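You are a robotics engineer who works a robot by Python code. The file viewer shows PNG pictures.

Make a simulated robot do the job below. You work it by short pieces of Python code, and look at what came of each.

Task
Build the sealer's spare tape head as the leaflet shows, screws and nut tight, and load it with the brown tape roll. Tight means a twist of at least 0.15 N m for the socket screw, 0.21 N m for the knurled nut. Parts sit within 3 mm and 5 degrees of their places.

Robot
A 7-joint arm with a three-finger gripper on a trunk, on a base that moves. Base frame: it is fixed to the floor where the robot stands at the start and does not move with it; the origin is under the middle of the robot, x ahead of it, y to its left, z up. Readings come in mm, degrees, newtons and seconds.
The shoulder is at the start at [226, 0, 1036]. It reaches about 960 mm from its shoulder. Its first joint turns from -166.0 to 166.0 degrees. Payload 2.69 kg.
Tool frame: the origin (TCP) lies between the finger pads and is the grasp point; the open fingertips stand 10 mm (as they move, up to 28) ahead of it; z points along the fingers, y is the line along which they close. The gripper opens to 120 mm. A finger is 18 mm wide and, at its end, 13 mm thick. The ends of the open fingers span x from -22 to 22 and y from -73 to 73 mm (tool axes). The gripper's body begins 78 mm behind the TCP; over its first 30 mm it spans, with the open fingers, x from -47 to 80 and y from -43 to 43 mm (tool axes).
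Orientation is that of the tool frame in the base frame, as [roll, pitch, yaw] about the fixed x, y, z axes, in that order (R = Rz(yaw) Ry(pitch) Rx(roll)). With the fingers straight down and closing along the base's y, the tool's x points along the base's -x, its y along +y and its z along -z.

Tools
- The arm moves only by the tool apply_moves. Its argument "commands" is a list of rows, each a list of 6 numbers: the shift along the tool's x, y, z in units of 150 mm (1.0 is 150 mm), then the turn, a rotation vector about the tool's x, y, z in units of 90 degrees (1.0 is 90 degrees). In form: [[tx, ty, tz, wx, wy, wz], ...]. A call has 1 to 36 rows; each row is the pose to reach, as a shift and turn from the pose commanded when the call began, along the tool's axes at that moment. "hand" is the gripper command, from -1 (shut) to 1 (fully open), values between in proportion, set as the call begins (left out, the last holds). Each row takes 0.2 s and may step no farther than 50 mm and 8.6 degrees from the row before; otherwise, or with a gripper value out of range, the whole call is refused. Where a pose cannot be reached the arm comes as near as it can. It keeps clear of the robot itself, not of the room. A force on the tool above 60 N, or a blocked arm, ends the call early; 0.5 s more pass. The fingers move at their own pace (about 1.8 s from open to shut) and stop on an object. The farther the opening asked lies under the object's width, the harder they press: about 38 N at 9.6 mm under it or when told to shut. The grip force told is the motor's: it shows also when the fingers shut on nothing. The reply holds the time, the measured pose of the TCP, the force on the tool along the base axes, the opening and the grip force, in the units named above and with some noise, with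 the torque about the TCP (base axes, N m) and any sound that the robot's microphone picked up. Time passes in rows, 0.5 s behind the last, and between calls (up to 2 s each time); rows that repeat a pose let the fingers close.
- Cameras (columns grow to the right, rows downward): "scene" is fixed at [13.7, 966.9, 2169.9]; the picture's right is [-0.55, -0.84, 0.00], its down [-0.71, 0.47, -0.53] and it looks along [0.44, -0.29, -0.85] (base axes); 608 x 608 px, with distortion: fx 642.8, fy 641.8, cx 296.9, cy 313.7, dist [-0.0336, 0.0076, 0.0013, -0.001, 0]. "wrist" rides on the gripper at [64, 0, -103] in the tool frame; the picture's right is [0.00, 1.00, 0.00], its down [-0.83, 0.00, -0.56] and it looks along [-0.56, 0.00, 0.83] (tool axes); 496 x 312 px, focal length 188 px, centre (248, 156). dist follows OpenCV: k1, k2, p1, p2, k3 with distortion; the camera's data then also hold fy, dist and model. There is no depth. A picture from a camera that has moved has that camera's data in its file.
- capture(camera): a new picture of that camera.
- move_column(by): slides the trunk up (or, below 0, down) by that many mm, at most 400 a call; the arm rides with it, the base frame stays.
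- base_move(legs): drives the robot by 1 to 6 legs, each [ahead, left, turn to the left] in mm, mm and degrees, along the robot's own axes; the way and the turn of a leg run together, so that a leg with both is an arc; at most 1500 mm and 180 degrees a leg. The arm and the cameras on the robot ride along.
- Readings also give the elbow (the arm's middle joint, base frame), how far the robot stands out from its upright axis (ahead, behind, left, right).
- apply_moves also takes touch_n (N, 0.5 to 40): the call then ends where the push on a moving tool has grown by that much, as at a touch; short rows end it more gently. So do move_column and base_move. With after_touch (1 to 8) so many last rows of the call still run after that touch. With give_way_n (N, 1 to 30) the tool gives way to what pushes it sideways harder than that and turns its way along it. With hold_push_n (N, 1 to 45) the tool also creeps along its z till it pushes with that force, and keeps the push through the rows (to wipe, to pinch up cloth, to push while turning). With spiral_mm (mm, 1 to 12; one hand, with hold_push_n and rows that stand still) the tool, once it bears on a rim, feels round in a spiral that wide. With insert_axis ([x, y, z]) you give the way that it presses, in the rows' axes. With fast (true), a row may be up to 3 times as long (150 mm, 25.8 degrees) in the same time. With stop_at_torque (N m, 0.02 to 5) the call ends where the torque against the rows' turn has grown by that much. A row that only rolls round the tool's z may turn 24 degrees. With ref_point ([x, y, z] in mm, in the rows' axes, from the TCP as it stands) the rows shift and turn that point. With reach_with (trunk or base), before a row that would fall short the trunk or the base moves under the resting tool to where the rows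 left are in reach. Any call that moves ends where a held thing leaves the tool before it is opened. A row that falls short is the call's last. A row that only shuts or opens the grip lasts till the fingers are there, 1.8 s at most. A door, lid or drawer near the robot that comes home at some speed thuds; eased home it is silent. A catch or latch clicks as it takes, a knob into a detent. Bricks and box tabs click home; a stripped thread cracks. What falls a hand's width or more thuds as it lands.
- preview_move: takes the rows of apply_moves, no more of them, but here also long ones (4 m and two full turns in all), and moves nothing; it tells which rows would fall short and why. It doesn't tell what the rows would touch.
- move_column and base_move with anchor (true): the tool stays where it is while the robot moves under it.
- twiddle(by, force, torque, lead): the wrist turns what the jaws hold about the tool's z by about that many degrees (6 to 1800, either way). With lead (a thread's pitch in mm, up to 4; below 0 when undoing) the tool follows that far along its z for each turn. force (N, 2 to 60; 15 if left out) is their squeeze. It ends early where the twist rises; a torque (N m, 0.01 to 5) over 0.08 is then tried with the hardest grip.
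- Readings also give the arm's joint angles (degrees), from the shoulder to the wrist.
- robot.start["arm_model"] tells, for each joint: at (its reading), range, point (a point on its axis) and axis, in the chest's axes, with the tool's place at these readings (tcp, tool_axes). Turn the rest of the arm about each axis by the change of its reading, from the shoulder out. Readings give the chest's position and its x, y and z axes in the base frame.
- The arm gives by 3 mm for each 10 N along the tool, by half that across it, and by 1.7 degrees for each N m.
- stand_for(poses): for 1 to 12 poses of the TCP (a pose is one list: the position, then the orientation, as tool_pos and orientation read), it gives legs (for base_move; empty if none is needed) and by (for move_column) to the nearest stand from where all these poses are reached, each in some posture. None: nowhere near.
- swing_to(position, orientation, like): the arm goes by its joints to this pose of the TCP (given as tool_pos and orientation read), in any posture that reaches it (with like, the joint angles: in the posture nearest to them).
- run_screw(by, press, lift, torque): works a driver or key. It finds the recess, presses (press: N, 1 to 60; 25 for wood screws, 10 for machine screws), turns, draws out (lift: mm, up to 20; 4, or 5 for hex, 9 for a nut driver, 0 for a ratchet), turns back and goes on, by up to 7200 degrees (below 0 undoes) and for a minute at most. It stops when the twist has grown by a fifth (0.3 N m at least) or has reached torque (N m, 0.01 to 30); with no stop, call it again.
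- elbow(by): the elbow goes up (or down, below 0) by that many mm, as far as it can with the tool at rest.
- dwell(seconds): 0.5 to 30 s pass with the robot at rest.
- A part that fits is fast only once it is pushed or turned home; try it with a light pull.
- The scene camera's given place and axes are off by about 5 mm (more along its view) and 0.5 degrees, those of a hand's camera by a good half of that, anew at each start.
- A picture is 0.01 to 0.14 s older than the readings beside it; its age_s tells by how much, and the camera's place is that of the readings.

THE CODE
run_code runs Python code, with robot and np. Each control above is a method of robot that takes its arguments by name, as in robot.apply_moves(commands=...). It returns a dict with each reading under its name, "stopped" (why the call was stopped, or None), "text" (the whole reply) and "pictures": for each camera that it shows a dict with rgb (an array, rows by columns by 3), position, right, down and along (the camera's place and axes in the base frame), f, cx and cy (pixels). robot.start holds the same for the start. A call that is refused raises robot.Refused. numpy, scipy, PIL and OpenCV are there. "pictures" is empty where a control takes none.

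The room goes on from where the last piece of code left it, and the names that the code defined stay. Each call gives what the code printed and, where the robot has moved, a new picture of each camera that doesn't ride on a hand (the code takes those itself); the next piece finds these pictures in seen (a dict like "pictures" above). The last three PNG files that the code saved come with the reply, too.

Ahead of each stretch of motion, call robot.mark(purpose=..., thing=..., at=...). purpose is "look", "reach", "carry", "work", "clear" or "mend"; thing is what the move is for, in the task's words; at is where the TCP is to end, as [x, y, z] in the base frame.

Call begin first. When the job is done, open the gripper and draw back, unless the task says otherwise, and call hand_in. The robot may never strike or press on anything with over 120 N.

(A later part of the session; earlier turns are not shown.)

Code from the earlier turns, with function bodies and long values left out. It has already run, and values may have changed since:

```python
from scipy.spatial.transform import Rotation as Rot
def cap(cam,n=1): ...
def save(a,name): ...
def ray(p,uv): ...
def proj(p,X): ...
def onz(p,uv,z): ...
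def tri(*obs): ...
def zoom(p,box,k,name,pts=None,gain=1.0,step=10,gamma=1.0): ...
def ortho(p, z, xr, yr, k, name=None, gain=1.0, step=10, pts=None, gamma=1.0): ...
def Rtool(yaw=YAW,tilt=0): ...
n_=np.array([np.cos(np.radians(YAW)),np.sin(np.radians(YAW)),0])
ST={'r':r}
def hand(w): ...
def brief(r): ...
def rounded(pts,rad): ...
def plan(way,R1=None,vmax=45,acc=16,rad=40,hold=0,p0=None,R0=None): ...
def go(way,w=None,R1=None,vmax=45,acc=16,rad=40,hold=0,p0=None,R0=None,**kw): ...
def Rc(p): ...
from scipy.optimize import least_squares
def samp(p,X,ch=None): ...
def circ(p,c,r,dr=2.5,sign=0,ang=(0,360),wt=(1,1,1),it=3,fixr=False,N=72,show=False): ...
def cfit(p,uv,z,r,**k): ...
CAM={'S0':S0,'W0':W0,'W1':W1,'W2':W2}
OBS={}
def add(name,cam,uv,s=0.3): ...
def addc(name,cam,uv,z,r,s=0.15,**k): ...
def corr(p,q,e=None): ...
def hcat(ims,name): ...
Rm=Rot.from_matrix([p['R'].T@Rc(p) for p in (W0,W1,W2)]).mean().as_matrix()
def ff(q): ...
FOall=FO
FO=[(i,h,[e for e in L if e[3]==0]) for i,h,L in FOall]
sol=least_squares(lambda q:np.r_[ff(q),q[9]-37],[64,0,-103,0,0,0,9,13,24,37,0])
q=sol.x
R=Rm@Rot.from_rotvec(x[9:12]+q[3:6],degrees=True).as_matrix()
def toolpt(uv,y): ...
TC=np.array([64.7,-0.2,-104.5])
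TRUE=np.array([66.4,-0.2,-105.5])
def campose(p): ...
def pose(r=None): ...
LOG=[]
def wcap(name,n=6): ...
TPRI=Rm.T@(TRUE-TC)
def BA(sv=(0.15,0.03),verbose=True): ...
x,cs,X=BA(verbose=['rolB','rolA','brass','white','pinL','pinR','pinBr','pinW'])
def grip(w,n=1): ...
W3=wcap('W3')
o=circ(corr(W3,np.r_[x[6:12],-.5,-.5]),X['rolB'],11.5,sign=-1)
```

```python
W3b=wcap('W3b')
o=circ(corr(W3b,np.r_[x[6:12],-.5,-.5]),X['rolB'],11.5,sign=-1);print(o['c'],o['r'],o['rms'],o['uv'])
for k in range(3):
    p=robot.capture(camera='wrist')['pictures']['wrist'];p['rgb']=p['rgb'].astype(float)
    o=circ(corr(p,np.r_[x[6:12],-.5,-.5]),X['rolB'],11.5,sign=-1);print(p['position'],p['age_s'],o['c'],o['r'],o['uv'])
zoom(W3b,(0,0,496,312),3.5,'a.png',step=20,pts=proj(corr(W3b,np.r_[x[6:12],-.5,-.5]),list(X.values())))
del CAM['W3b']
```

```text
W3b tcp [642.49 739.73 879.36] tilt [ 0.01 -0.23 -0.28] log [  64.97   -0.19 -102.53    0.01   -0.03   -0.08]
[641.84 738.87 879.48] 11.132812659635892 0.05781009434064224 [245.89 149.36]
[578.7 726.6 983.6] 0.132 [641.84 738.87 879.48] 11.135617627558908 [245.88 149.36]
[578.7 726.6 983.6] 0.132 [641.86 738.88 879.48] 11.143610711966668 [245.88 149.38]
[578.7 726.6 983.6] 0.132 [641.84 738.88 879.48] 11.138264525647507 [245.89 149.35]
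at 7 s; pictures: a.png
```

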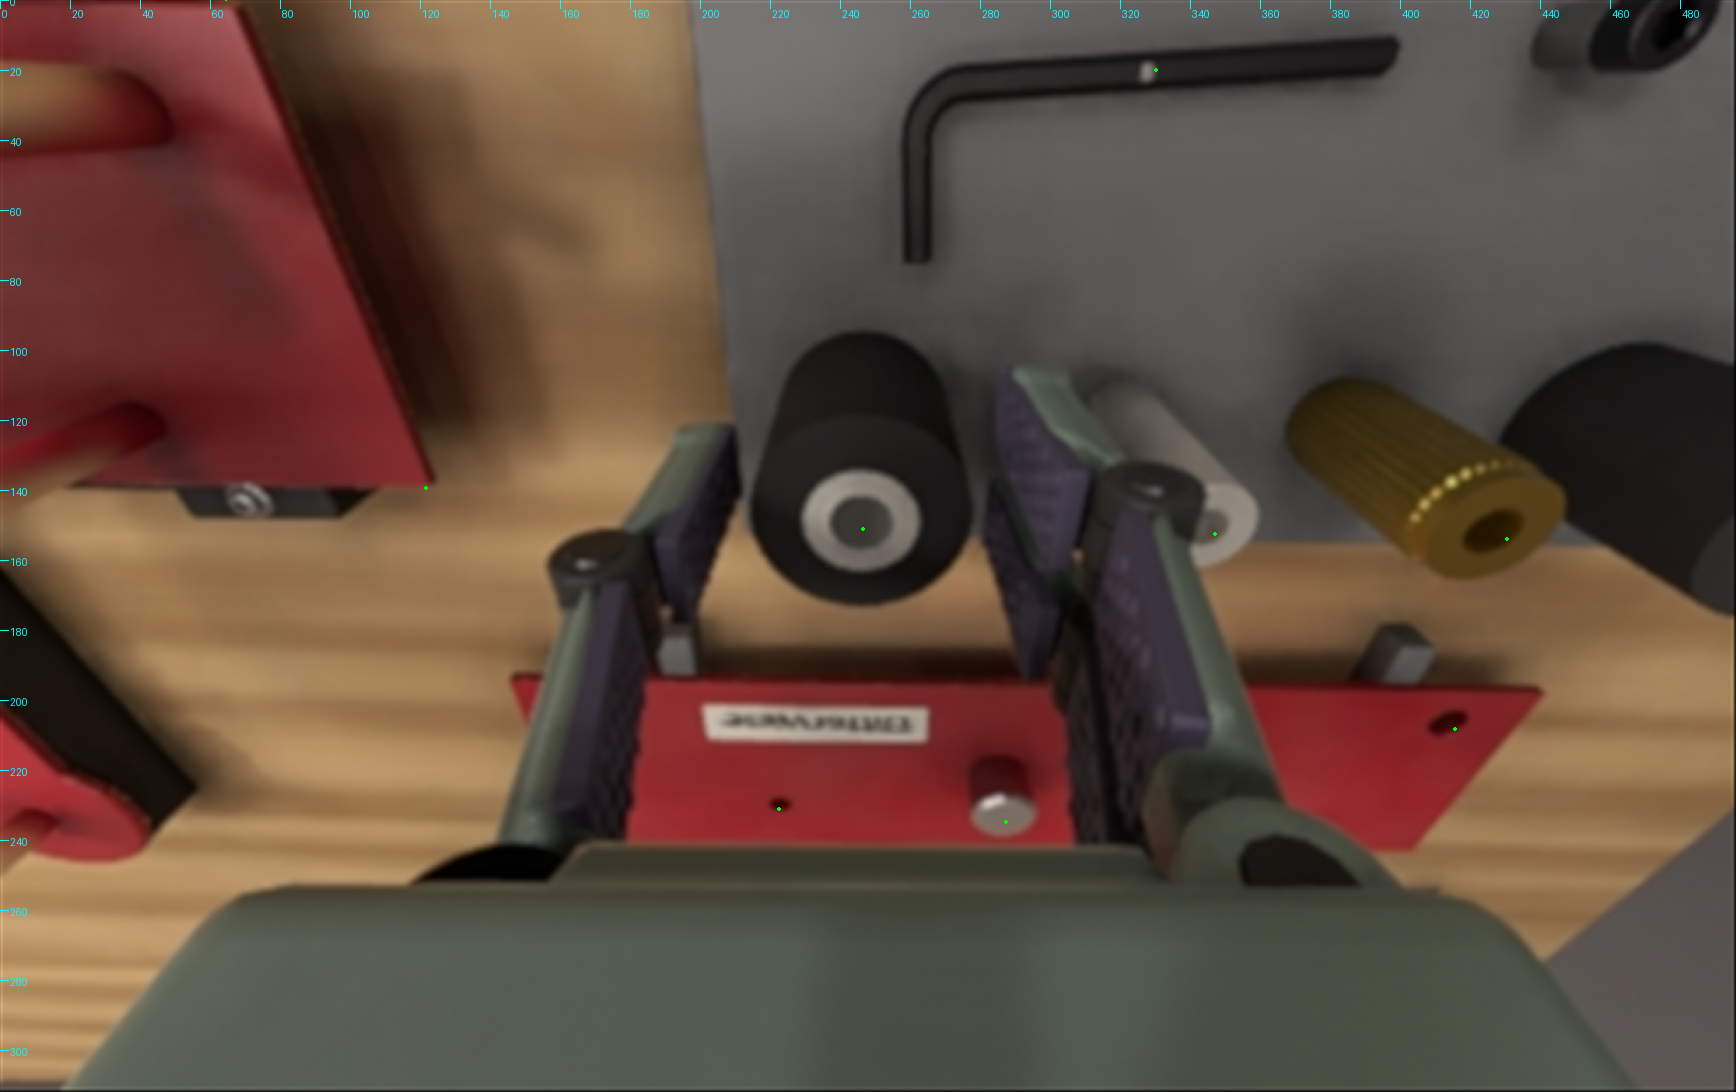

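```python
addc('rolB','W3',(245.9,149.3),880,11,sign=-1);addc('brass','W3',(426.5,151.5),880,4.7,sign=1)
addc('hL','W3',(413.5,206.5),835,6.5,sign=1,dr=4,wt=(1,0,0),s=0.2);addc('hL','W2',(382,174.7),835,6.5,sign=1,dr=4,wt=(1,0,0),s=0.2);addc('hL','W1',(480,143.3),835,6.5,sign=1,dr=5,wt=(1,0,0),s=0.2);addc('hL','S0',(133.1,406.5),838,6.5,sign=1,dr=4,wt=(1,0,0),s=0.2)
addc('hsR','W3',(222.8,229.7),835,4.5,sign=1,dr=4,wt=(1,0,0),s=0.2);addc('hsR','W2',(229,196),835,4.5,sign=1,dr=4,wt=(1,0,0),s=0.2);addc('hsR','S0',(197.8,330.5),838,4.5,sign=1,dr=4,wt=(1,0,0),s=0.2)
add('c1','W3',(124.3,138.6),0.5);add('keydot','W3',(328,21),0.7);add('knob','W3',(286.7,232.7),0.5)
add('k3','S0',(242.2,326.4),.5);add('k3','W3',(145.8,193.7),.7)
add('k2','S0',(128.5,418.6),.5);add('k2','W3',(441,197),.7);add('k2','W2',(402.8,166.6),.7)
x,cs,X=BA(sv=(1.0,0.15))
```

```text
rolB W3   (245.9, 149.3) -> [245.9  149.36] [642.3  738.31 880.  ] r 10.94 rms 0.06 n 72
brass W3   (426.5, 151.5) -> [426.44 151.75] [619.95 854.46 880.  ] r 4.86 rms 0.07 n 72
hL W3   (413.5, 206.5) -> [413.56 206.44] [706.83 950.09 835.  ] r 5.64 rms 0.13 n 72
hL W2   (382, 174.7) -> [381.95 174.87] [709.32 955.   835.  ] r 5.42 rms 0.12 n 72
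hL W1   (480, 143.3) -> [479.95 143.39] [710.65 953.07 835.  ] r 5.21 rms 0.18 n 72
hL S0   (133.1, 406.5) -> [133.17 406.7 ] [700.76 953.75 838.  ] r 6.24 rms 0.14 n 72
hsR W3   (222.8, 229.7) -> [222.78 229.62] [796.53 738.23 835.  ] r 3.32 rms 0.12 n 72
hsR W2   (229, 196) -> [228.99 195.99] [800.22 738.51 835.  ] r 3.09 rms 0.14 n 72
hsR S0   (197.8, 330.5) -> [197.91 330.78] [794.39 737.23 838.  ] r 3.75 rms 0.07 n 72
cost 8.643989025277142 scene [-1.64 -1.85  6.12  0.04 -0.21  0.09] wrist [ 0.01 -0.88 -1.79 -0.13 -0.02 -0.28]
{'W0': [0.01, -0.03, 0.06, -0.04, -0.05, 0.01], 'W1': [-0.53, -0.92, -0.08, 0.03, -0.02, 0.08], 'W2': [0.3, 0.49, -1.22, -0.09, -0.01, 0.05], 'W3': [-0.09, 0.35, 1.32, 0.02, -0.0, -0.04]}
rolB [643.87 739.23 877.98] {'S0': [0.0, -0.1], 'W1': [-0.0, -0.1], 'W2': [0.0, 0.0], 'W3': [0.0, 0.0]}
rolA [606.96 926.38 877.85] {'S0': [-0.0, -0.0], 'W2': [-0.0, -0.0]}
white [630.86 805.48 877.89] {'S0': [0.0, 0.0], 'W1': [0.0, 0.1]}
brass [620.06 860.35 877.82] {'S0': [-0.0, -0.0], 'W2': [0.0, -0.0], 'W3': [-0.0, 0.0]}
stL [623.41 530.86 902.15] {'S0': [-0.0, -0.0], 'W1': [-0.0, -0.0]}
stR [698.55 382.54 902.54] {'S0': [-0.1, -0.1], 'W1': [0.0, -0.0], 'W0': [-0.0, -0.1]}
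nut [690.59  69.89 841.47] {'S0': [0.1, 0.1], 'W0': [0.0, -0.0], 'W1': [-0.0, 0.1]}
ww [689.3  120.81 839.95] {'S0': [-0.0, -0.0], 'W0': [-0.0, 0.1], 'W1': [0.1, -0.1]}
tape [891.09   4.92 866.39] {'S0': [-0.0, 0.0], 'W0': [-0.0, 0.0]}
hub [923.31 186.12 883.82] {'S0': [0.0, 0.1], 'W0': [-0.0, 0.1]}
c1 [675.73 638.29 844.53] {'S0': [-0.2, 0.1], 'W1': [-0.1, -0.1], 'W2': [0.5, 0.2], 'W3': [-0.4, -0.1]}
c2 [585.84 620.24 844.5 ] {'S0': [-0.1, 0.0], 'W1': [-0.0, -0.2], 'W2': [-0.0, 0.1]}
c3 [651.67 286.78 844.16] {'S0': [0.0, -0.0], 'W1': [0.0, 0.0]}
c4 [741.03 304.35 846.27] {'S0': [0.1, 0.0], 'W1': [0.0, 0.1]}
keydot [561.68 778.16 830.12] {'S0': [-0.1, -0.2], 'W1': [-0.1, -0.2], 'W2': [0.1, 0.2], 'W3': [-0.1, -0.3]}
hsR [801.93 739.81 833.92] {'S0': [0.0, 0.0], 'W2': [-0.1, 0.0], 'W3': [0.1, -0.0]}
hL [708.29 956.42 833.86] {'S0': [0.0, 0.1], 'W1': [0.0, 0.2], 'W2': [-0.0, -0.1], 'W3': [0.0, 0.0]}
pinL [604.8  598.72 908.73] {'S0': [-0.0, 0.2], 'W1': [-0.0, 0.0], 'W2': [-0.0, 0.0]}
pinBr [670.62 575.62 909.12] {'S0': [-0.1, -0.0], 'W1': [-0.0, 0.1], 'W2': [-0.0, -0.1]}
pinW [682.24 516.75 909.98] {'S0': [0.0, 0.0], 'W1': [0.0, 0.0]}
pinR [660.75 313.84 910.14] {'S0': [0.0, -0.0], 'W1': [0.0, 0.0]}
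knob [766.63 814.45 850.8 ] {'S0': [0.0, 0.2], 'W2': [-0.1, 0.1], 'W3': [0.0, -0.0]}
k3 [754.11 644.63 833.37] {'S0': [-0.0, 0.0], 'W3': [-0.0, -0.0]}
k2 [688.58 977.68 832.87] {'S0': [0.0, 0.1], 'W3': [-0.0, 0.1], 'W2': [0.0, -0.1]}
at 7 s; pictures: none, as the robot has not moved
```

```python
r=grip(33)
G1=wcap('G1'); del CAM['G1']
def toolcam(p):
    # picture with the camera placed in the tool frame, z flipped so that 'up' is +z: axes (n, l, up)
    R=np.diag([-1,1,-1.])@Rm@Rot.from_rotvec(x[9:12],degrees=True).as_matrix()
    o=dict(p);o['position']=np.diag([-1,1,-1.])@TRUE;o['right'],o['down'],o['along']=R.T;o['cx']=247.5;o['cy']=155.5
    return o
for nm,p in(('W3',W3),('G1',G1)):
    o=circ(toolcam(p),[0,0,-2],11.3,sign=-1);print(nm,o['c'],o['r'],o['rms'],o['uv'])
o=circ(cs['W3'],X['rolB'],11.3,sign=-1);print(o['c'],o['r'])
o=circ(cs['W2'],X['rolB'],11.3,sign=-1);print(o['c'],o['r'])
zoom(G1,(150,60,350,230),7,'a.png',gain=1.3,gamma=0.8)
```

```text
{'time_s': 8.0, 'tool_pos': [643.1, 739.3, 881.5], 'orientation': [179.9, 0.0, -168.9], 'contact_force': [-0.6, -0.2, -0.9], 'wrist_torque': [0.01, 0.02, 0.01], 'grip_width': 43.2, 'grip_force': 35.9, 'stopped': None, 'joint angles': [16.4, 105.7, -88.4, 111.5, -74.9, 85.6, -85.4], 'elbow': [709.3, 382.5, 1132.3]}
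  >> mean force: [0.37, -0.25, 0.02]
  >> joints allow a turn about the tool's z of: [260.0, -90.0]
G1 tcp [642.69 739.15 879.35] tilt [-0.22 -0.13  0.05] log [  65.36   -0.55 -102.2    -0.12   -0.13   -0.05]
W3 [ 0.83 -1.14 -2.  ] 11.365026357880948 0.06652242337215894 [245.89 149.36]
G1 [ 1.27  0.16 -2.  ] 11.600384742191041 0.06185460679327056 [247.81 149.93]
[643.87 739.21 877.98] 11.454368933903233
[643.87 739.22 877.98] 11.612729223543736
at 8 s; pictures: scene, a.png
```

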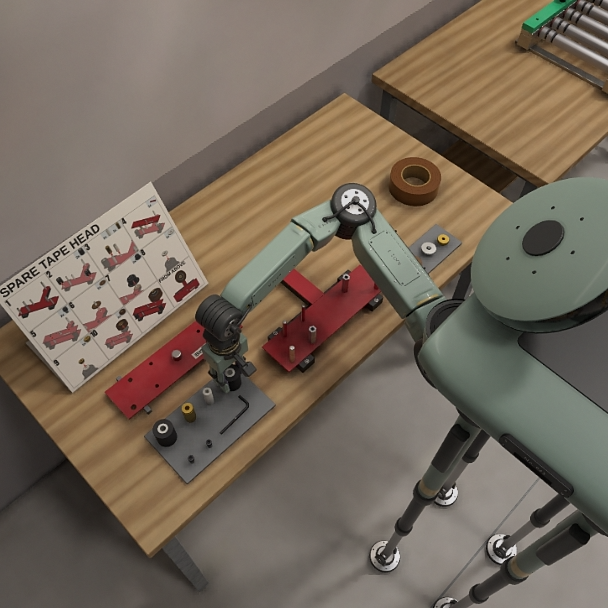

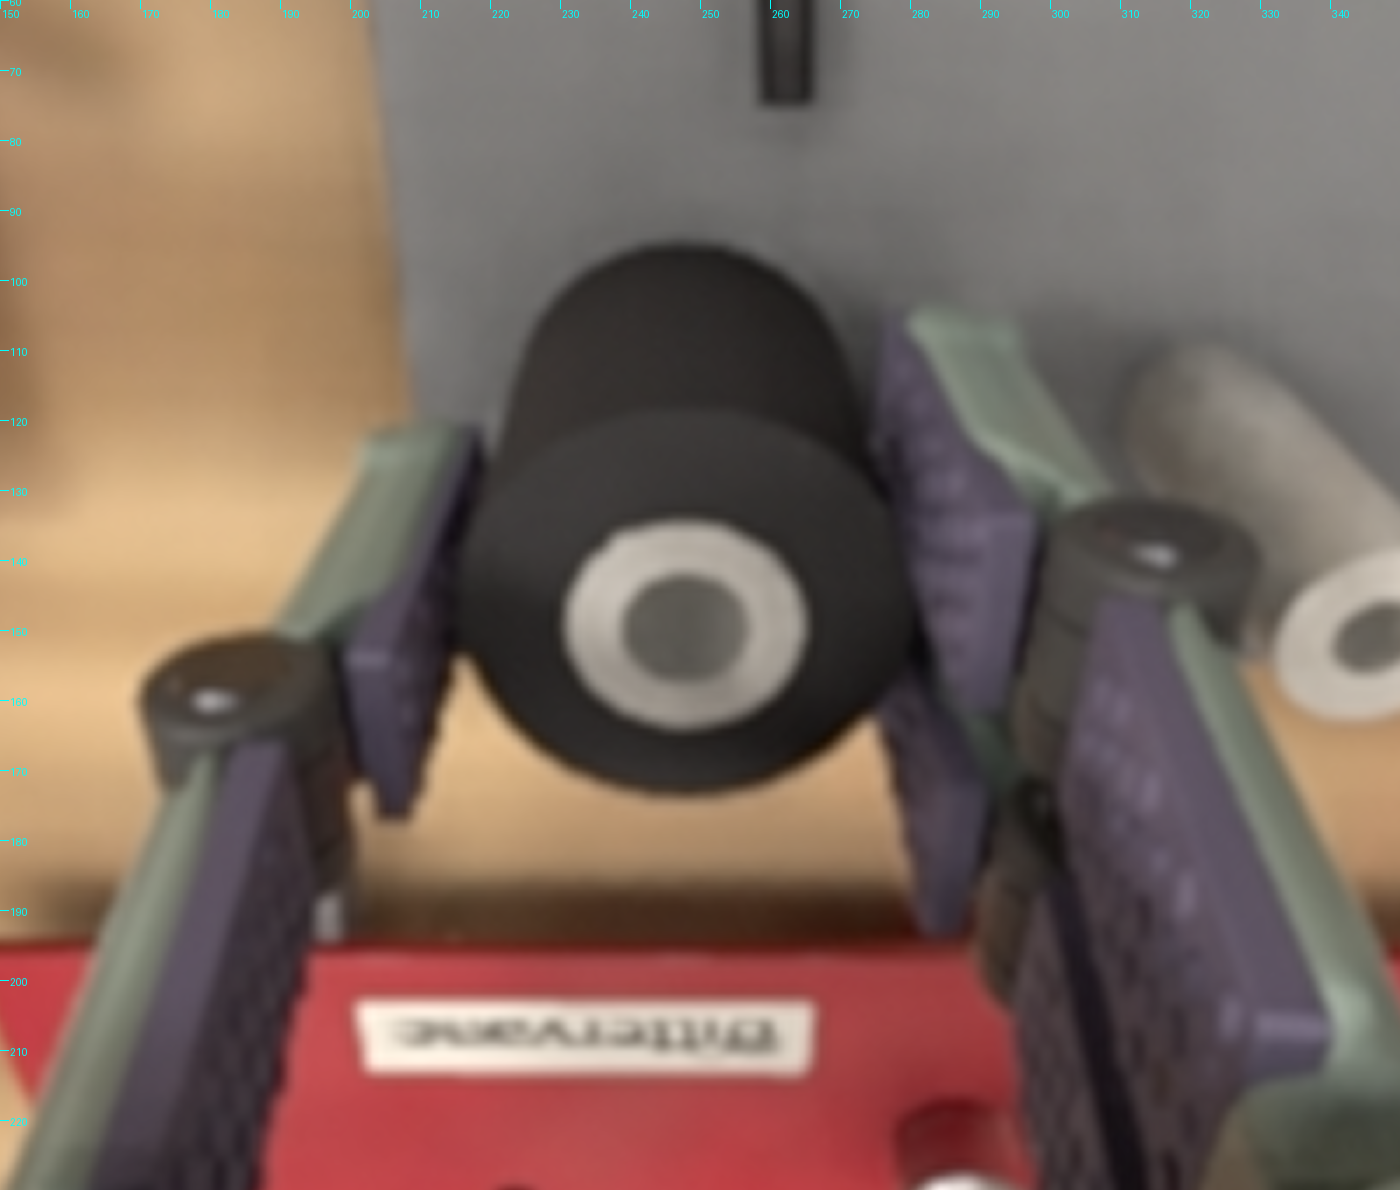

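```python
def pose(r=None):
    if r is not None: return np.array(r['tool_pos'],float),Rot.from_euler('xyz',r['orientation'],degrees=True).as_matrix()
    a,Ra=campose(robot.capture(camera='wrist')['pictures']['wrist']); b,Rb=pose(ST['r'])
    return (a+b)/2,Rot.from_matrix([Ra,Rb]).mean().as_matrix()
t=X['pinL']-0.8*n_; t[2]=970
robot.mark(purpose='carry',thing='black roller',at=[604,599,897])
r=go([[643,739,978],t],rad=60,hold=1)
W4=wcap('W4')
def nom(p): return corr(p,np.r_[x[6:12],-.5,-.5])
zoom(W4,(0,0,496,312),3.5,'a.png',step=20,pts=proj(nom(W4),list(X.values())))
o=circ(toolcam(W4),[0,0,-2],11.3,sign=-1);print(o['c'],o['r'],o['rms'],o['uv'])
```

```text
{'time_s': 9.8, 'tool_pos': [604.5, 597.4, 972.0], 'orientation': [179.8, 0.1, -168.9], 'contact_force': [0.1, 0.7, -1.1], 'wrist_torque': [0.02, -0.02, 0.0], 'grip_width': 43.2, 'grip_force': 35.2, 'stopped': None, 'joint angles': [40.4, 108.7, -67.3, 130.0, -61.4, 94.0, -85.7], 'elbow': [669.6, 241.4, 1163.3]}
  >> joints allow a turn about the tool's z of: [260.0, -90.0]
W4 tcp [603.4  597.6  970.12] tilt [-0.26 -0.19  0.1 ] log [  65.91    0.08 -102.52   -0.06   -0.09   -0.  ]
[ 1.22  0.17 -2.  ] 11.59309020202292 0.06971990399322617 [247.83 149.87]
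at 10 s; pictures: scene, a.png
```

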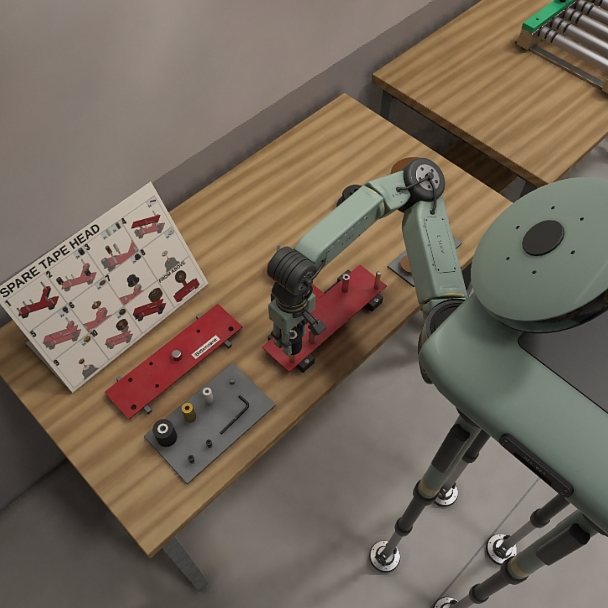

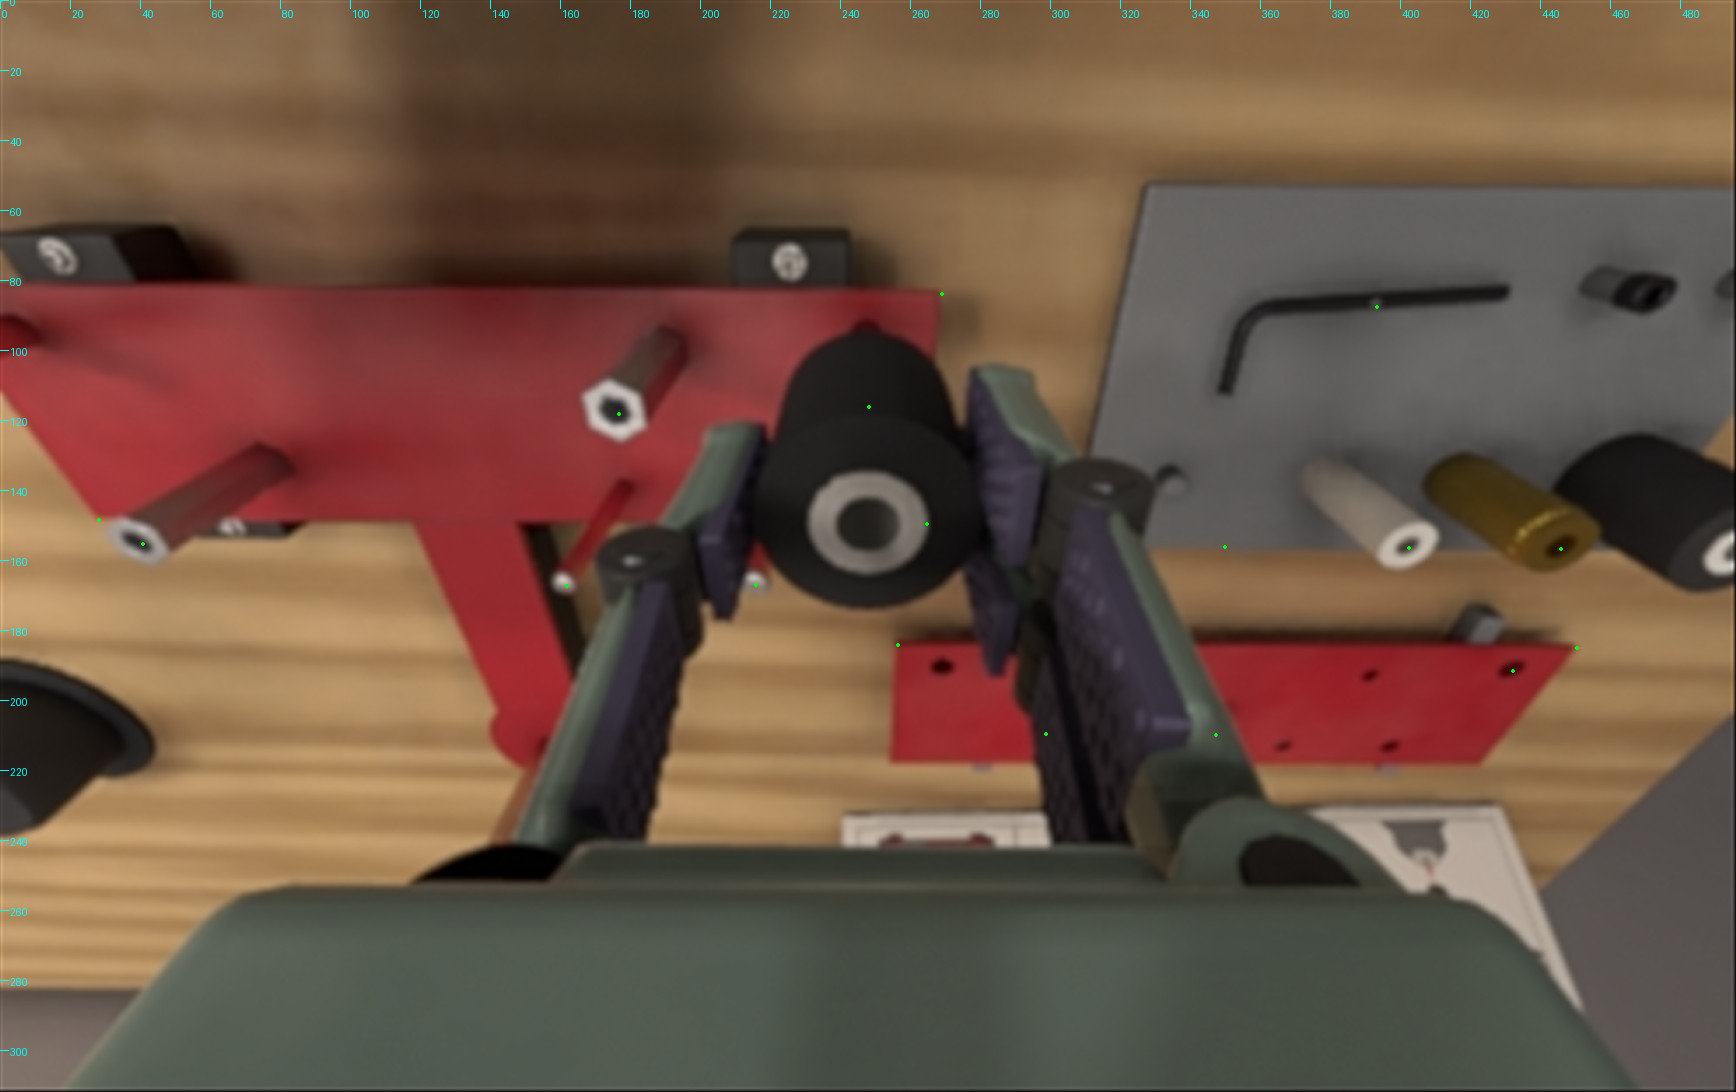

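```python
SV=(1.0,0.12)
FE={'rolA':dict(r=11.5,sign=-1),'rolB':dict(r=11.5,sign=-1),'white':dict(r=4,sign=1),'brass':dict(r=4.8,sign=1),'stL':dict(r=3.8,sign=1),'stR':dict(r=3.8,sign=1),'nut':dict(r=3.2,sign=1),
'hL':dict(r=6,sign=1,wt=(1,0,0)),'hR':dict(r=6,sign=1,wt=(1,0,0)),'hsR':dict(r=3.6,sign=1,wt=(1,0,0)),'hsL':dict(r=3.6,sign=1,wt=(1,0,0)),'hW':dict(r=3.6,sign=1,wt=(1,0,0)),'hBr':dict(r=4.6,sign=1,wt=(1,0,0))}
def auto(cam,names,s=0.15,guess={},dr=3):
    p=cs[cam] if cam in cs else nom(CAM[cam])
    for n in names:
        c=onz(p,guess[n],X[n][2] if n in X else 834) if n in guess else X[n]
        k=dict(FE[n]);r0=k.pop('r')
        o=circ(p,c,r0,dr=dr,**k); print(n,cam,o['uv'],o['c']-(X[n] if n in X else 0),'r %.2f rms %.2f n %d'%(o['r'],o['rms'],o['n'])); add(n,cam,o['uv'],s)
auto('W4',['stL','stR','white','brass','hL','hR','hsL','hW','hBr'],guess={'hR':(269.2,190.5),'hsL':(391.5,193),'hW':(366.8,213.3),'hBr':(397,213.2)})
auto('S0',['hR','hsL','hW','hBr'],guess={'hR':(230.4,328.2),'hsL':(156.5,385.3),'hW':(150.4,362.9),'hBr':(129.7,379.4)},s=0.2,dr=4)
auto('W1',['hsL','hBr'],guess={'hsL':(446.6,145.3),'hBr':(448,165.6)},s=0.3,dr=4)
a=zoom(W4,(140,60,290,190),10,'a.png',gain=1.3,gamma=0.8,pts=proj(nom(W4),list(X.values())))
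```

```text
stL W4 [175.51 117.31] [-0.72 -1.32  0.  ] r 3.92 rms 0.09 n 72
stR W4 [ 39.08 154.84] [-0.53 -1.47  0.  ] r 3.67 rms 0.10 n 72
white W4 [402.05 155.89] [-0.86 -1.46  0.  ] r 3.49 rms 0.02 n 72
brass W4 [445.91 156.17] [-0.88 -1.13  0.  ] r 4.70 rms 0.10 n 72
hL W4 [431.72 191.1 ] [-1.02 -1.8   0.  ] r 5.27 rms 0.14 n 72
hR W4 [269.08 190.42] [763.7  669.67 834.  ] r 4.86 rms 0.10 n 72
hsL W4 [391.42 192.81] [725.39 886.57 834.  ] r 3.28 rms 0.10 n 72
hW W4 [366.58 213.15] [784.93 873.44 834.  ] r 3.80 rms 0.09 n 72
hBr W4 [396.94 213.17] [773.03 931.9  834.  ] r 4.22 rms 0.10 n 72
hR S0 [230.45 328.35] [764.65 671.16 834.  ] r 6.31 rms 0.13 n 72
hsL S0 [156.58 385.33] [726.93 888.4  834.  ] r 4.23 rms 0.14 n 72
hW S0 [150.5  363.09] [786.14 874.32 834.  ] r 4.07 rms 0.13 n 72
hBr S0 [129.74 379.46] [774.35 933.34 834.  ] r 5.05 rms 0.19 n 72
hsL W1 [446.32 145.19] [726.6  887.54 834.  ] r 3.46 rms 0.13 n 72
hBr W1 [447.5 165.4] [773.97 933.36 834.  ] r 4.78 rms 0.14 n 72
at 10 s; pictures: a.png
```

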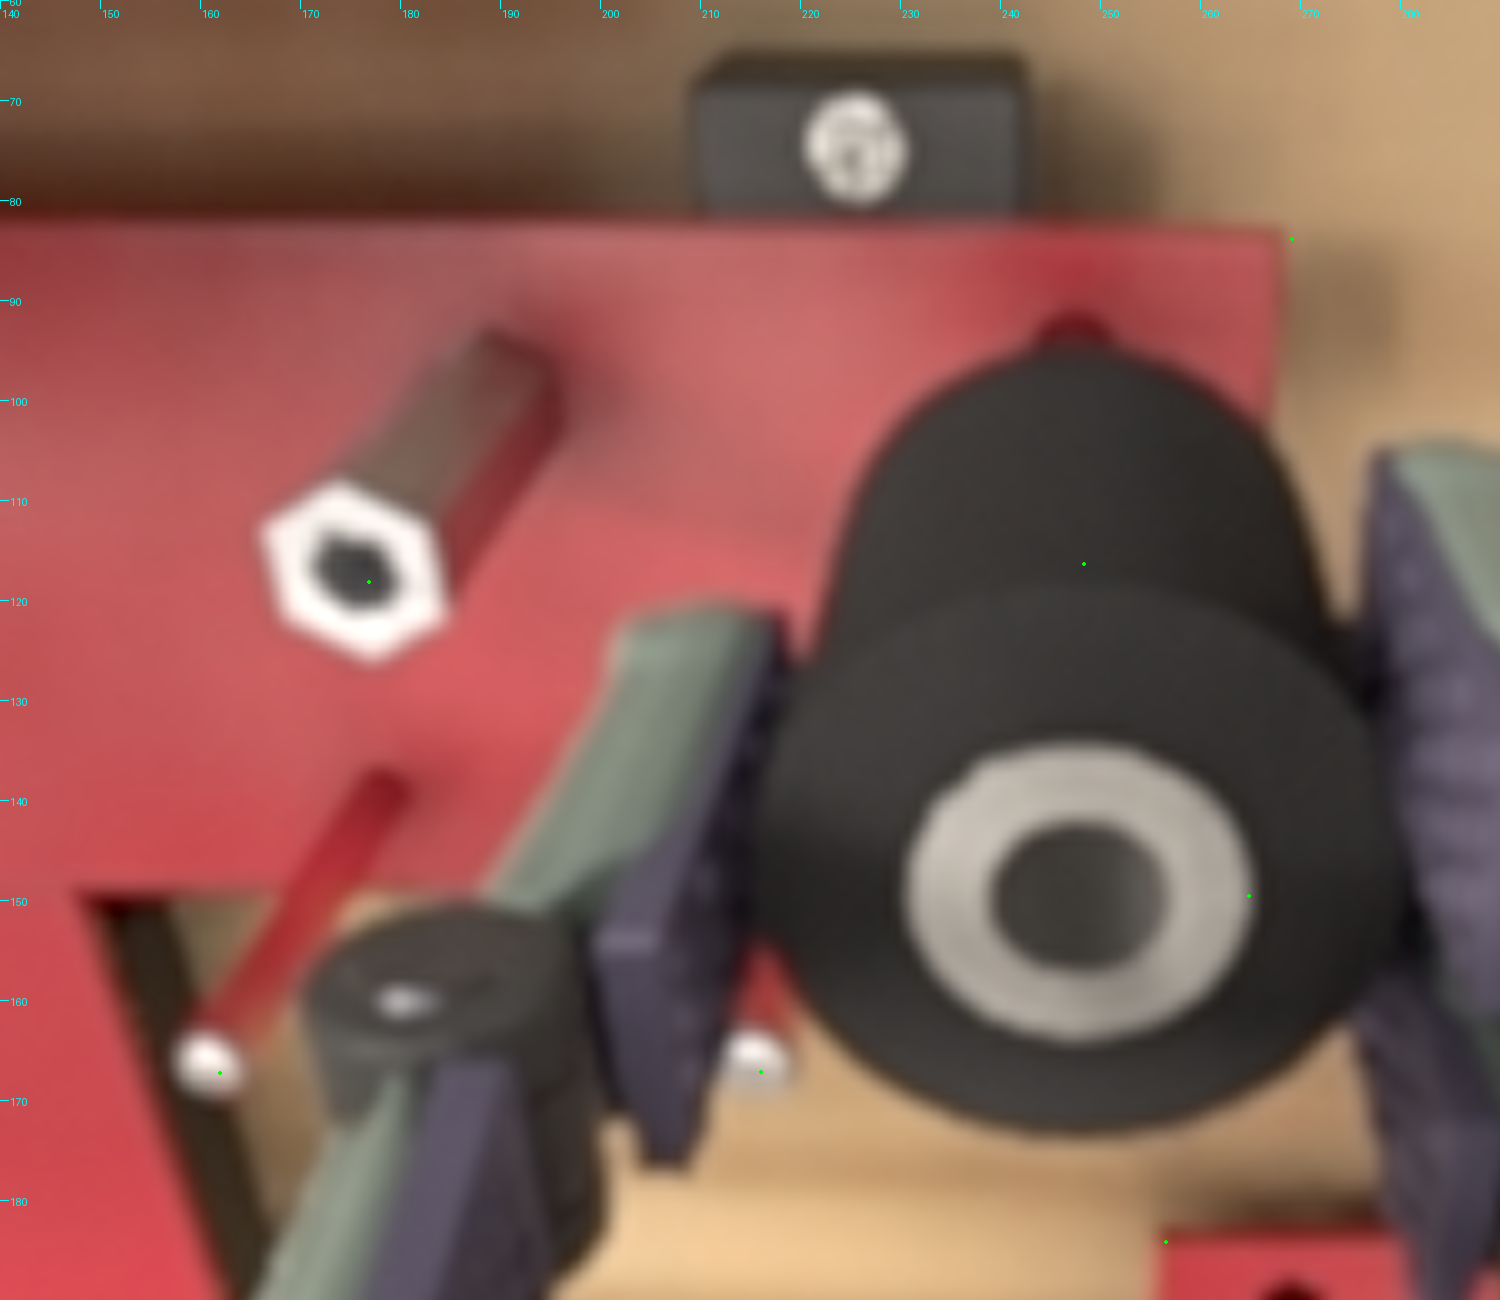

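```python
add('c2','W4',(268.3,83),.5);add('pinW','W4',(160.9,166.3),.4);add('pinBr','W4',(215.4,166.2),.5);add('c4','W4',(27.5,148.3),.8);add('k3','W4',(255.8,183.6),.7);add('k2','W4',(449.8,184.3),.7)
x,cs,X=BA(sv=SV)
def tcp_of(p):
    R=Rc(p)@(Rm@Rot.from_rotvec(x[9:12],degrees=True).as_matrix()).T
    return p['position']-R@TRUE,R
for c in ('W2','W3','W4'):
    t,R=tcp_of(cs[c]);print(c,t,CAM[c]['tcp'],Rot.from_matrix(Rtool().T@R).as_rotvec(degrees=True))
t,R=tcp_of(cs['W4'])
for zz in(-1,-2,-3):
    o=circ(toolcam(W4),[0,0,zz],11.3,sign=-1);b=t+R@np.array([-o['c'][0],o['c'][1],52]);print(zz,o['r'],b,X['pinL']-b)
o=circ(toolcam(W4),[0,0,-2],21.5,sign=1,ang=(-50,50));print(o['c'],o['r'])
for zz in(-48,-50,-52,-54):
    o=circ(toolcam(W4),[0,0,zz],21.5,sign=1,ang=((110,160),(200,250)),fixr=True);print(zz,o['c'],o['r'],o['rms'])
```

```text
cost 11.18725019709847 scene [-1.46 -2.34  6.    0.03 -0.21  0.06] wrist [ 0.01 -0.88 -1.79 -0.16 -0.03 -0.29]
{'W0': [0.0, -0.1, 0.09, -0.03, -0.04, 0.01], 'W1': [-0.8, -1.19, -0.01, 0.03, -0.02, 0.08], 'W2': [0.13, 0.27, -1.26, -0.1, 0.01, 0.03], 'W3': [-0.25, 0.16, 1.38, -0.0, 0.02, -0.06], 'W4': [0.54, 0.69, -0.14, 0.04, -0.03, -0.0]}
rolB [643.8  738.97 877.93] {'S0': [0.0, -0.1], 'W1': [-0.0, -0.1], 'W2': [0.0, 0.0], 'W3': [0.0, -0.0]}
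rolA [606.86 926.05 877.82] {'S0': [-0.0, -0.0], 'W2': [-0.0, -0.0]}
white [630.82 805.1  877.79] {'S0': [0.0, 0.0], 'W1': [-0.1, 0.1], 'W4': [0.0, -0.0]}
brass [619.92 859.99 877.92] {'S0': [0.0, -0.0], 'W2': [0.0, -0.0], 'W3': [0.0, 0.0], 'W4': [-0.1, -0.0]}
stL [623.31 530.46 902.34] {'S0': [-0.0, -0.0], 'W1': [-0.0, -0.0], 'W4': [0.0, 0.0]}
stR [698.48 382.23 902.74] {'S0': [-0.1, -0.1], 'W1': [0.0, -0.0], 'W0': [-0.0, -0.1], 'W4': [-0.0, -0.0]}
nut [690.52  69.71 841.85] {'S0': [0.1, 0.1], 'W0': [0.0, -0.0], 'W1': [-0.0, 0.1]}
ww [689.23 120.59 840.3 ] {'S0': [-0.0, -0.0], 'W0': [-0.0, 0.1], 'W1': [0.1, -0.1]}
tape [890.99   4.8  866.72] {'S0': [-0.0, 0.0], 'W0': [-0.0, 0.0]}
hub [923.22 185.95 884.08] {'S0': [0.0, 0.1], 'W0': [-0.0, 0.1]}
c1 [675.65 637.95 844.55] {'S0': [-0.2, 0.2], 'W1': [-0.1, -0.1], 'W2': [0.4, 0.2], 'W3': [-0.3, -0.1]}
c2 [585.79 619.86 844.37] {'S0': [-0.1, 0.0], 'W1': [-0.1, -0.2], 'W2': [-0.1, 0.1], 'W4': [0.1, -0.1]}
c3 [651.63 286.45 844.35] {'S0': [0.0, -0.0], 'W1': [0.0, 0.0]}
c4 [741.48 303.85 845.82] {'S0': [0.1, 0.0], 'W1': [0.1, 0.2], 'W4': [-0.1, -0.3]}
keydot [561.58 777.9  830.01] {'S0': [-0.1, -0.2], 'W1': [-0.0, -0.2], 'W2': [0.1, 0.2], 'W3': [-0.1, -0.2]}
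hsR [801.76 739.5  834.04] {'S0': [0.0, -0.0], 'W2': [-0.1, 0.0], 'W3': [0.1, -0.0]}
hL [708.26 956.13 833.78] {'S0': [0.0, 0.0], 'W1': [0.0, 0.2], 'W2': [-0.1, -0.1], 'W3': [-0.0, 0.0], 'W4': [0.1, -0.0]}
pinL [604.69 598.42 908.68] {'S0': [-0.0, 0.3], 'W1': [-0.0, 0.0], 'W2': [-0.0, 0.0]}
pinBr [670.46 575.36 909.08] {'S0': [-0.1, 0.0], 'W1': [0.0, 0.1], 'W2': [0.0, -0.2], 'W4': [-0.1, 0.2]}
pinW [682.07 516.34 909.7 ] {'S0': [0.1, 0.1], 'W1': [-0.1, -0.1], 'W4': [0.0, 0.1]}
pinR [660.63 313.59 910.49] {'S0': [0.0, -0.0], 'W1': [0.0, 0.0]}
knob [766.5  814.14 850.86] {'S0': [0.0, 0.1], 'W2': [-0.1, 0.1], 'W3': [0.0, -0.0]}
k3 [754.31 644.12 833.12] {'S0': [0.0, -0.1], 'W3': [0.0, -0.1], 'W4': [0.1, 0.0]}
k2 [688.59 977.42 832.61] {'S0': [-0.0, 0.0], 'W3': [-0.2, 0.0], 'W2': [-0.1, -0.1], 'W4': [0.4, 0.1]}
hR [764.87 670.7  833.72] {'W4': [0.0, -0.0], 'S0': [-0.0, -0.1]}
hsL [726.72 888.15 833.65] {'W4': [-0.1, 0.0], 'S0': [0.0, 0.1], 'W1': [0.2, 0.1]}
hW [785.59 874.1  834.49] {'W4': [-0.0, 0.0], 'S0': [0.0, 0.0]}
hBr [774.02 933.06 834.13] {'W4': [-0.0, 0.0], 'S0': [0.0, 0.0], 'W1': [0.0, 0.1]}
W2 [638.19 737.49 947.1 ] [638.5 737.4 948.2] [ 0.36  0.13 -0.21]
W3 [642.18 739.82 880.72] [642.49 739.73 879.36] [ 0.01 -0.21 -0.22]
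W4 [603.96 598.37 970.02] [603.4  597.6  970.12] [-0.3  -0.23  0.1 ]
-1 11.494385447436304 [604.74 598.95 918.03] [-0.04 -0.53 -9.34]
-2 11.59832608227123 [605.36 599.08 918.03] [-0.67 -0.66 -9.35]
-3 11.706917474098477 [605.98 599.21 918.03] [-1.28 -0.79 -9.35]
[ 0.86  0.06 -2.  ] 21.454388927351008
-48 [ -0.89  -0.19 -48.  ] 21.5 0.1596285932728107
-50 [ -0.39  -0.18 -50.  ] 21.5 0.12336848435602904
-52 [  0.1  -0.2 -52. ] 21.5 0.07981722675997815
-54 [  0.57  -0.21 -54.  ] 21.5 0.014461359800037103
at 10 s; pictures: none, as the robot has not moved
```

```python
def vpose(c): return tcp_of(cs[c])
p0,R0=vpose('W4')
t=X['pinL']-0.5*n_
r=go([[t[0],t[1],965],[t[0],t[1],892]],p0=p0,R0=R0,vmax=5,acc=5,rad=2,touch_n=7)
P1=wcap('P1');del CAM['P1']
zoom(P1,(100,40,400,240),5,'a.png',gain=1.2,gamma=0.8)
```

```text
{'time_s': 13.5, 'tool_pos': [603.5, 598.6, 902.4], 'orientation': [179.9, -0.1, -168.9], 'contact_force': [-0.2, 0.3, 0.5], 'wrist_torque': [0.06, 0.04, 0.0], 'grip_width': 43.2, 'grip_force': 35.0, 'stopped': "stopped in row 16: the force on the tool changed by as much as was asked; the commanded pose now lies on the row's line, as far along as the tool got", 'joint angles': [39.8, 104.6, -76.9, 134.5, -70.5, 88.6, -83.9], 'elbow': [680.4, 245.1, 1135.1]}
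  >> joints allow a turn about the tool's z of: [260.0, -90.0]
  >> stopped in row 16: the force on the tool changed by as much as was asked; the commanded pose now lies on the row's line, as far along as the tool got
P1 tcp [604.47 598.88 901.2 ] tilt [-0.22 -0.    0.07] log [  63.88   -0.37 -103.19   -0.12   -0.1    -0.03]
at 13 s; pictures: scene, a.png
```

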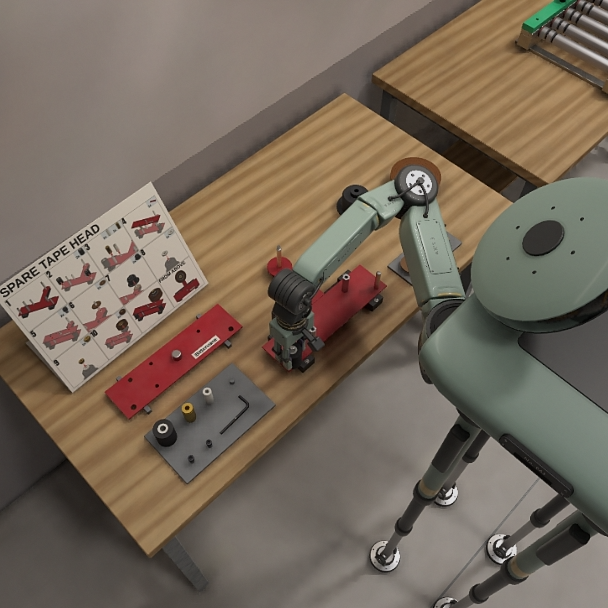

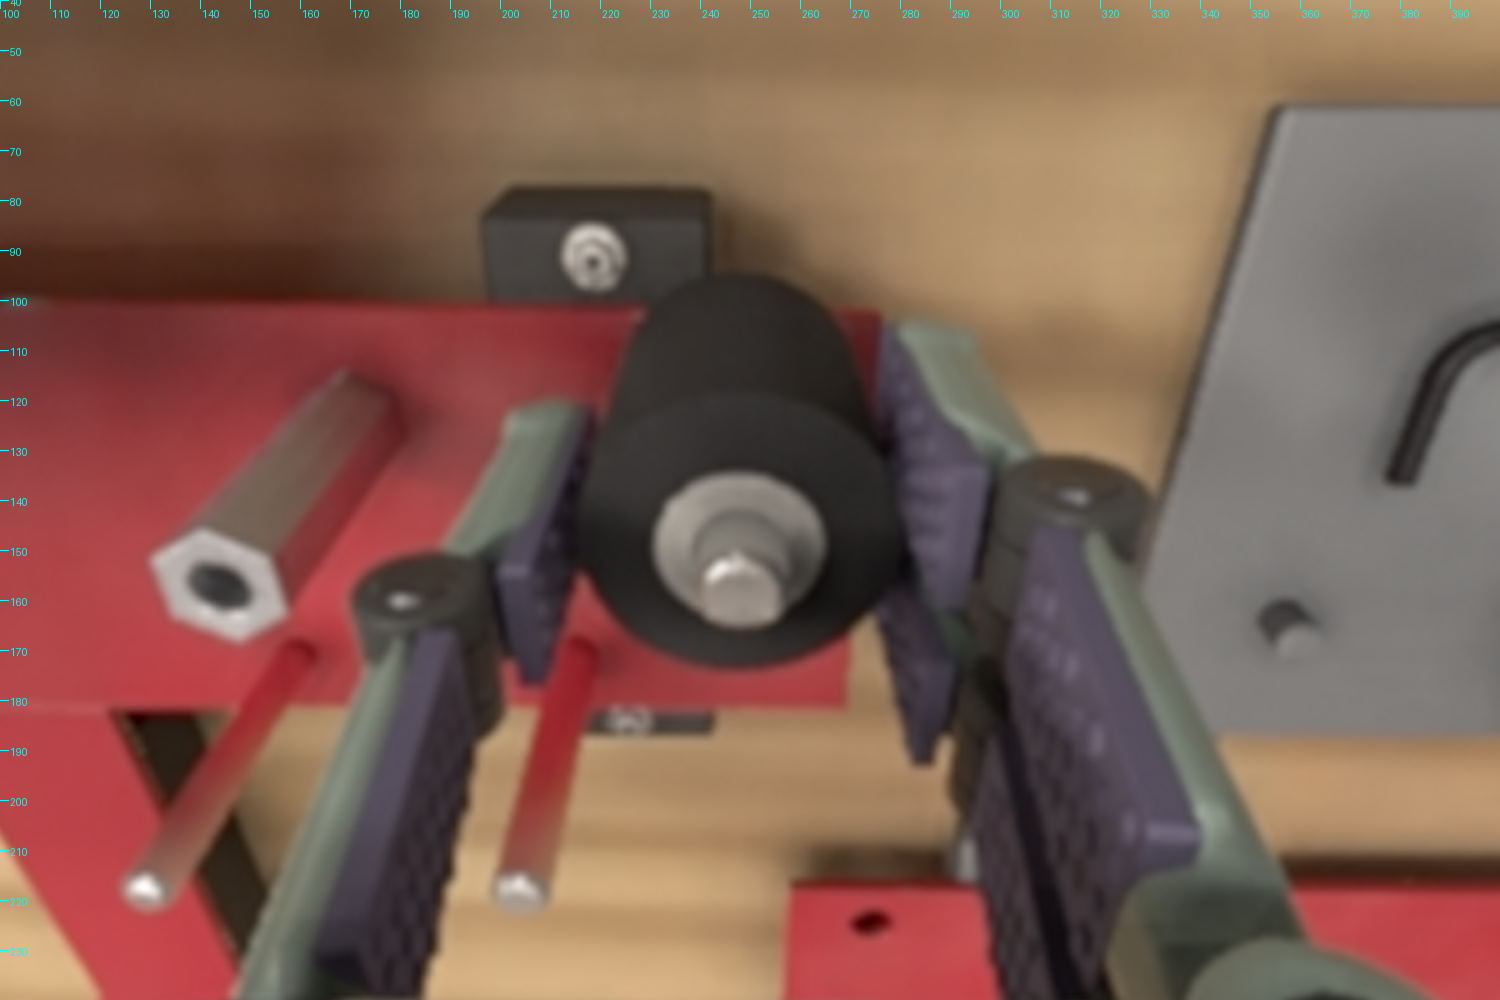

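```python
def plan2(way,pre=0,**k):
    return [[0.]*6]*pre+plan(way,**k)
def go(way,w=None,R1=None,vmax=45,acc=16,rad=40,hold=0,p0=None,R0=None,pre=0,**kw):
    rows=[[0.]*6]*pre+plan(way,R1,vmax,acc,rad,hold,p0,R0)
    if w is not None: kw['hand']=hand(w)
    r=robot.apply_moves(commands=rows,**kw); ST['r']=r; brief(r); return r
robot.mark(purpose='clear',thing='black roller',at=[604,599,905])
r=grip(57)
robot.mark(purpose='reach',thing='second black roller',at=[607,926,880])
a=X['rolA']
r=go([[604.5,598.6,975],[a[0],a[1],965],[a[0],a[1],880]],rad=50,hold=1)
W5=wcap('W5')
zoom(W5,(0,0,496,312),3.5,'a.png',step=20,pts=proj(nom(W5),list(X.values())))
o=circ(toolcam(W5),[0,0,-2],11.5,sign=-1);print(o['c'],o['r'],o['rms'],o['uv'])
```

```text
{'time_s': 14.0, 'tool_pos': [604.5, 597.8, 902.7], 'orientation': [-179.8, -0.4, -168.8], 'contact_force': [0.0, -0.2, -1.0], 'wrist_torque': [0.04, -0.02, 0.03], 'grip_width': 57.3, 'grip_force': 0.0, 'stopped': None, 'joint angles': [39.7, 104.7, -77.0, 134.4, -70.1, 88.9, -84.0], 'elbow': [679.3, 247.4, 1134.5]}
  >> mean force: [0.44, 0.47, 0.03]
  >> joints allow a turn about the tool's z of: [260.0, -90.0]
{'time_s': 16.8, 'tool_pos': [606.2, 927.3, 880.9], 'orientation': [-179.7, 0.2, -168.9], 'contact_force': [0.7, -0.4, 0.2], 'wrist_torque': [0.0, 0.01, 0.02], 'grip_width': 57.3, 'grip_force': 0.0, 'stopped': None, 'joint angles': [-15.8, 102.3, -93.1, 77.3, -77.5, 90.2, -87.3], 'elbow': [657.2, 571.9, 1109.1]}
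  >> joints allow a turn about the tool's z of: [270.0, -80.0]
W5 tcp [605.62 927.49 879.53] tilt [ 0.35 -0.2   0.02] log [  65.24    0.1  -103.13    0.05   -0.     -0.08]
[-0.2  -2.25 -2.  ] 11.32978074206292 0.06965079103867074 [244.28 147.94]
at 17 s; pictures: scene, a.png
```

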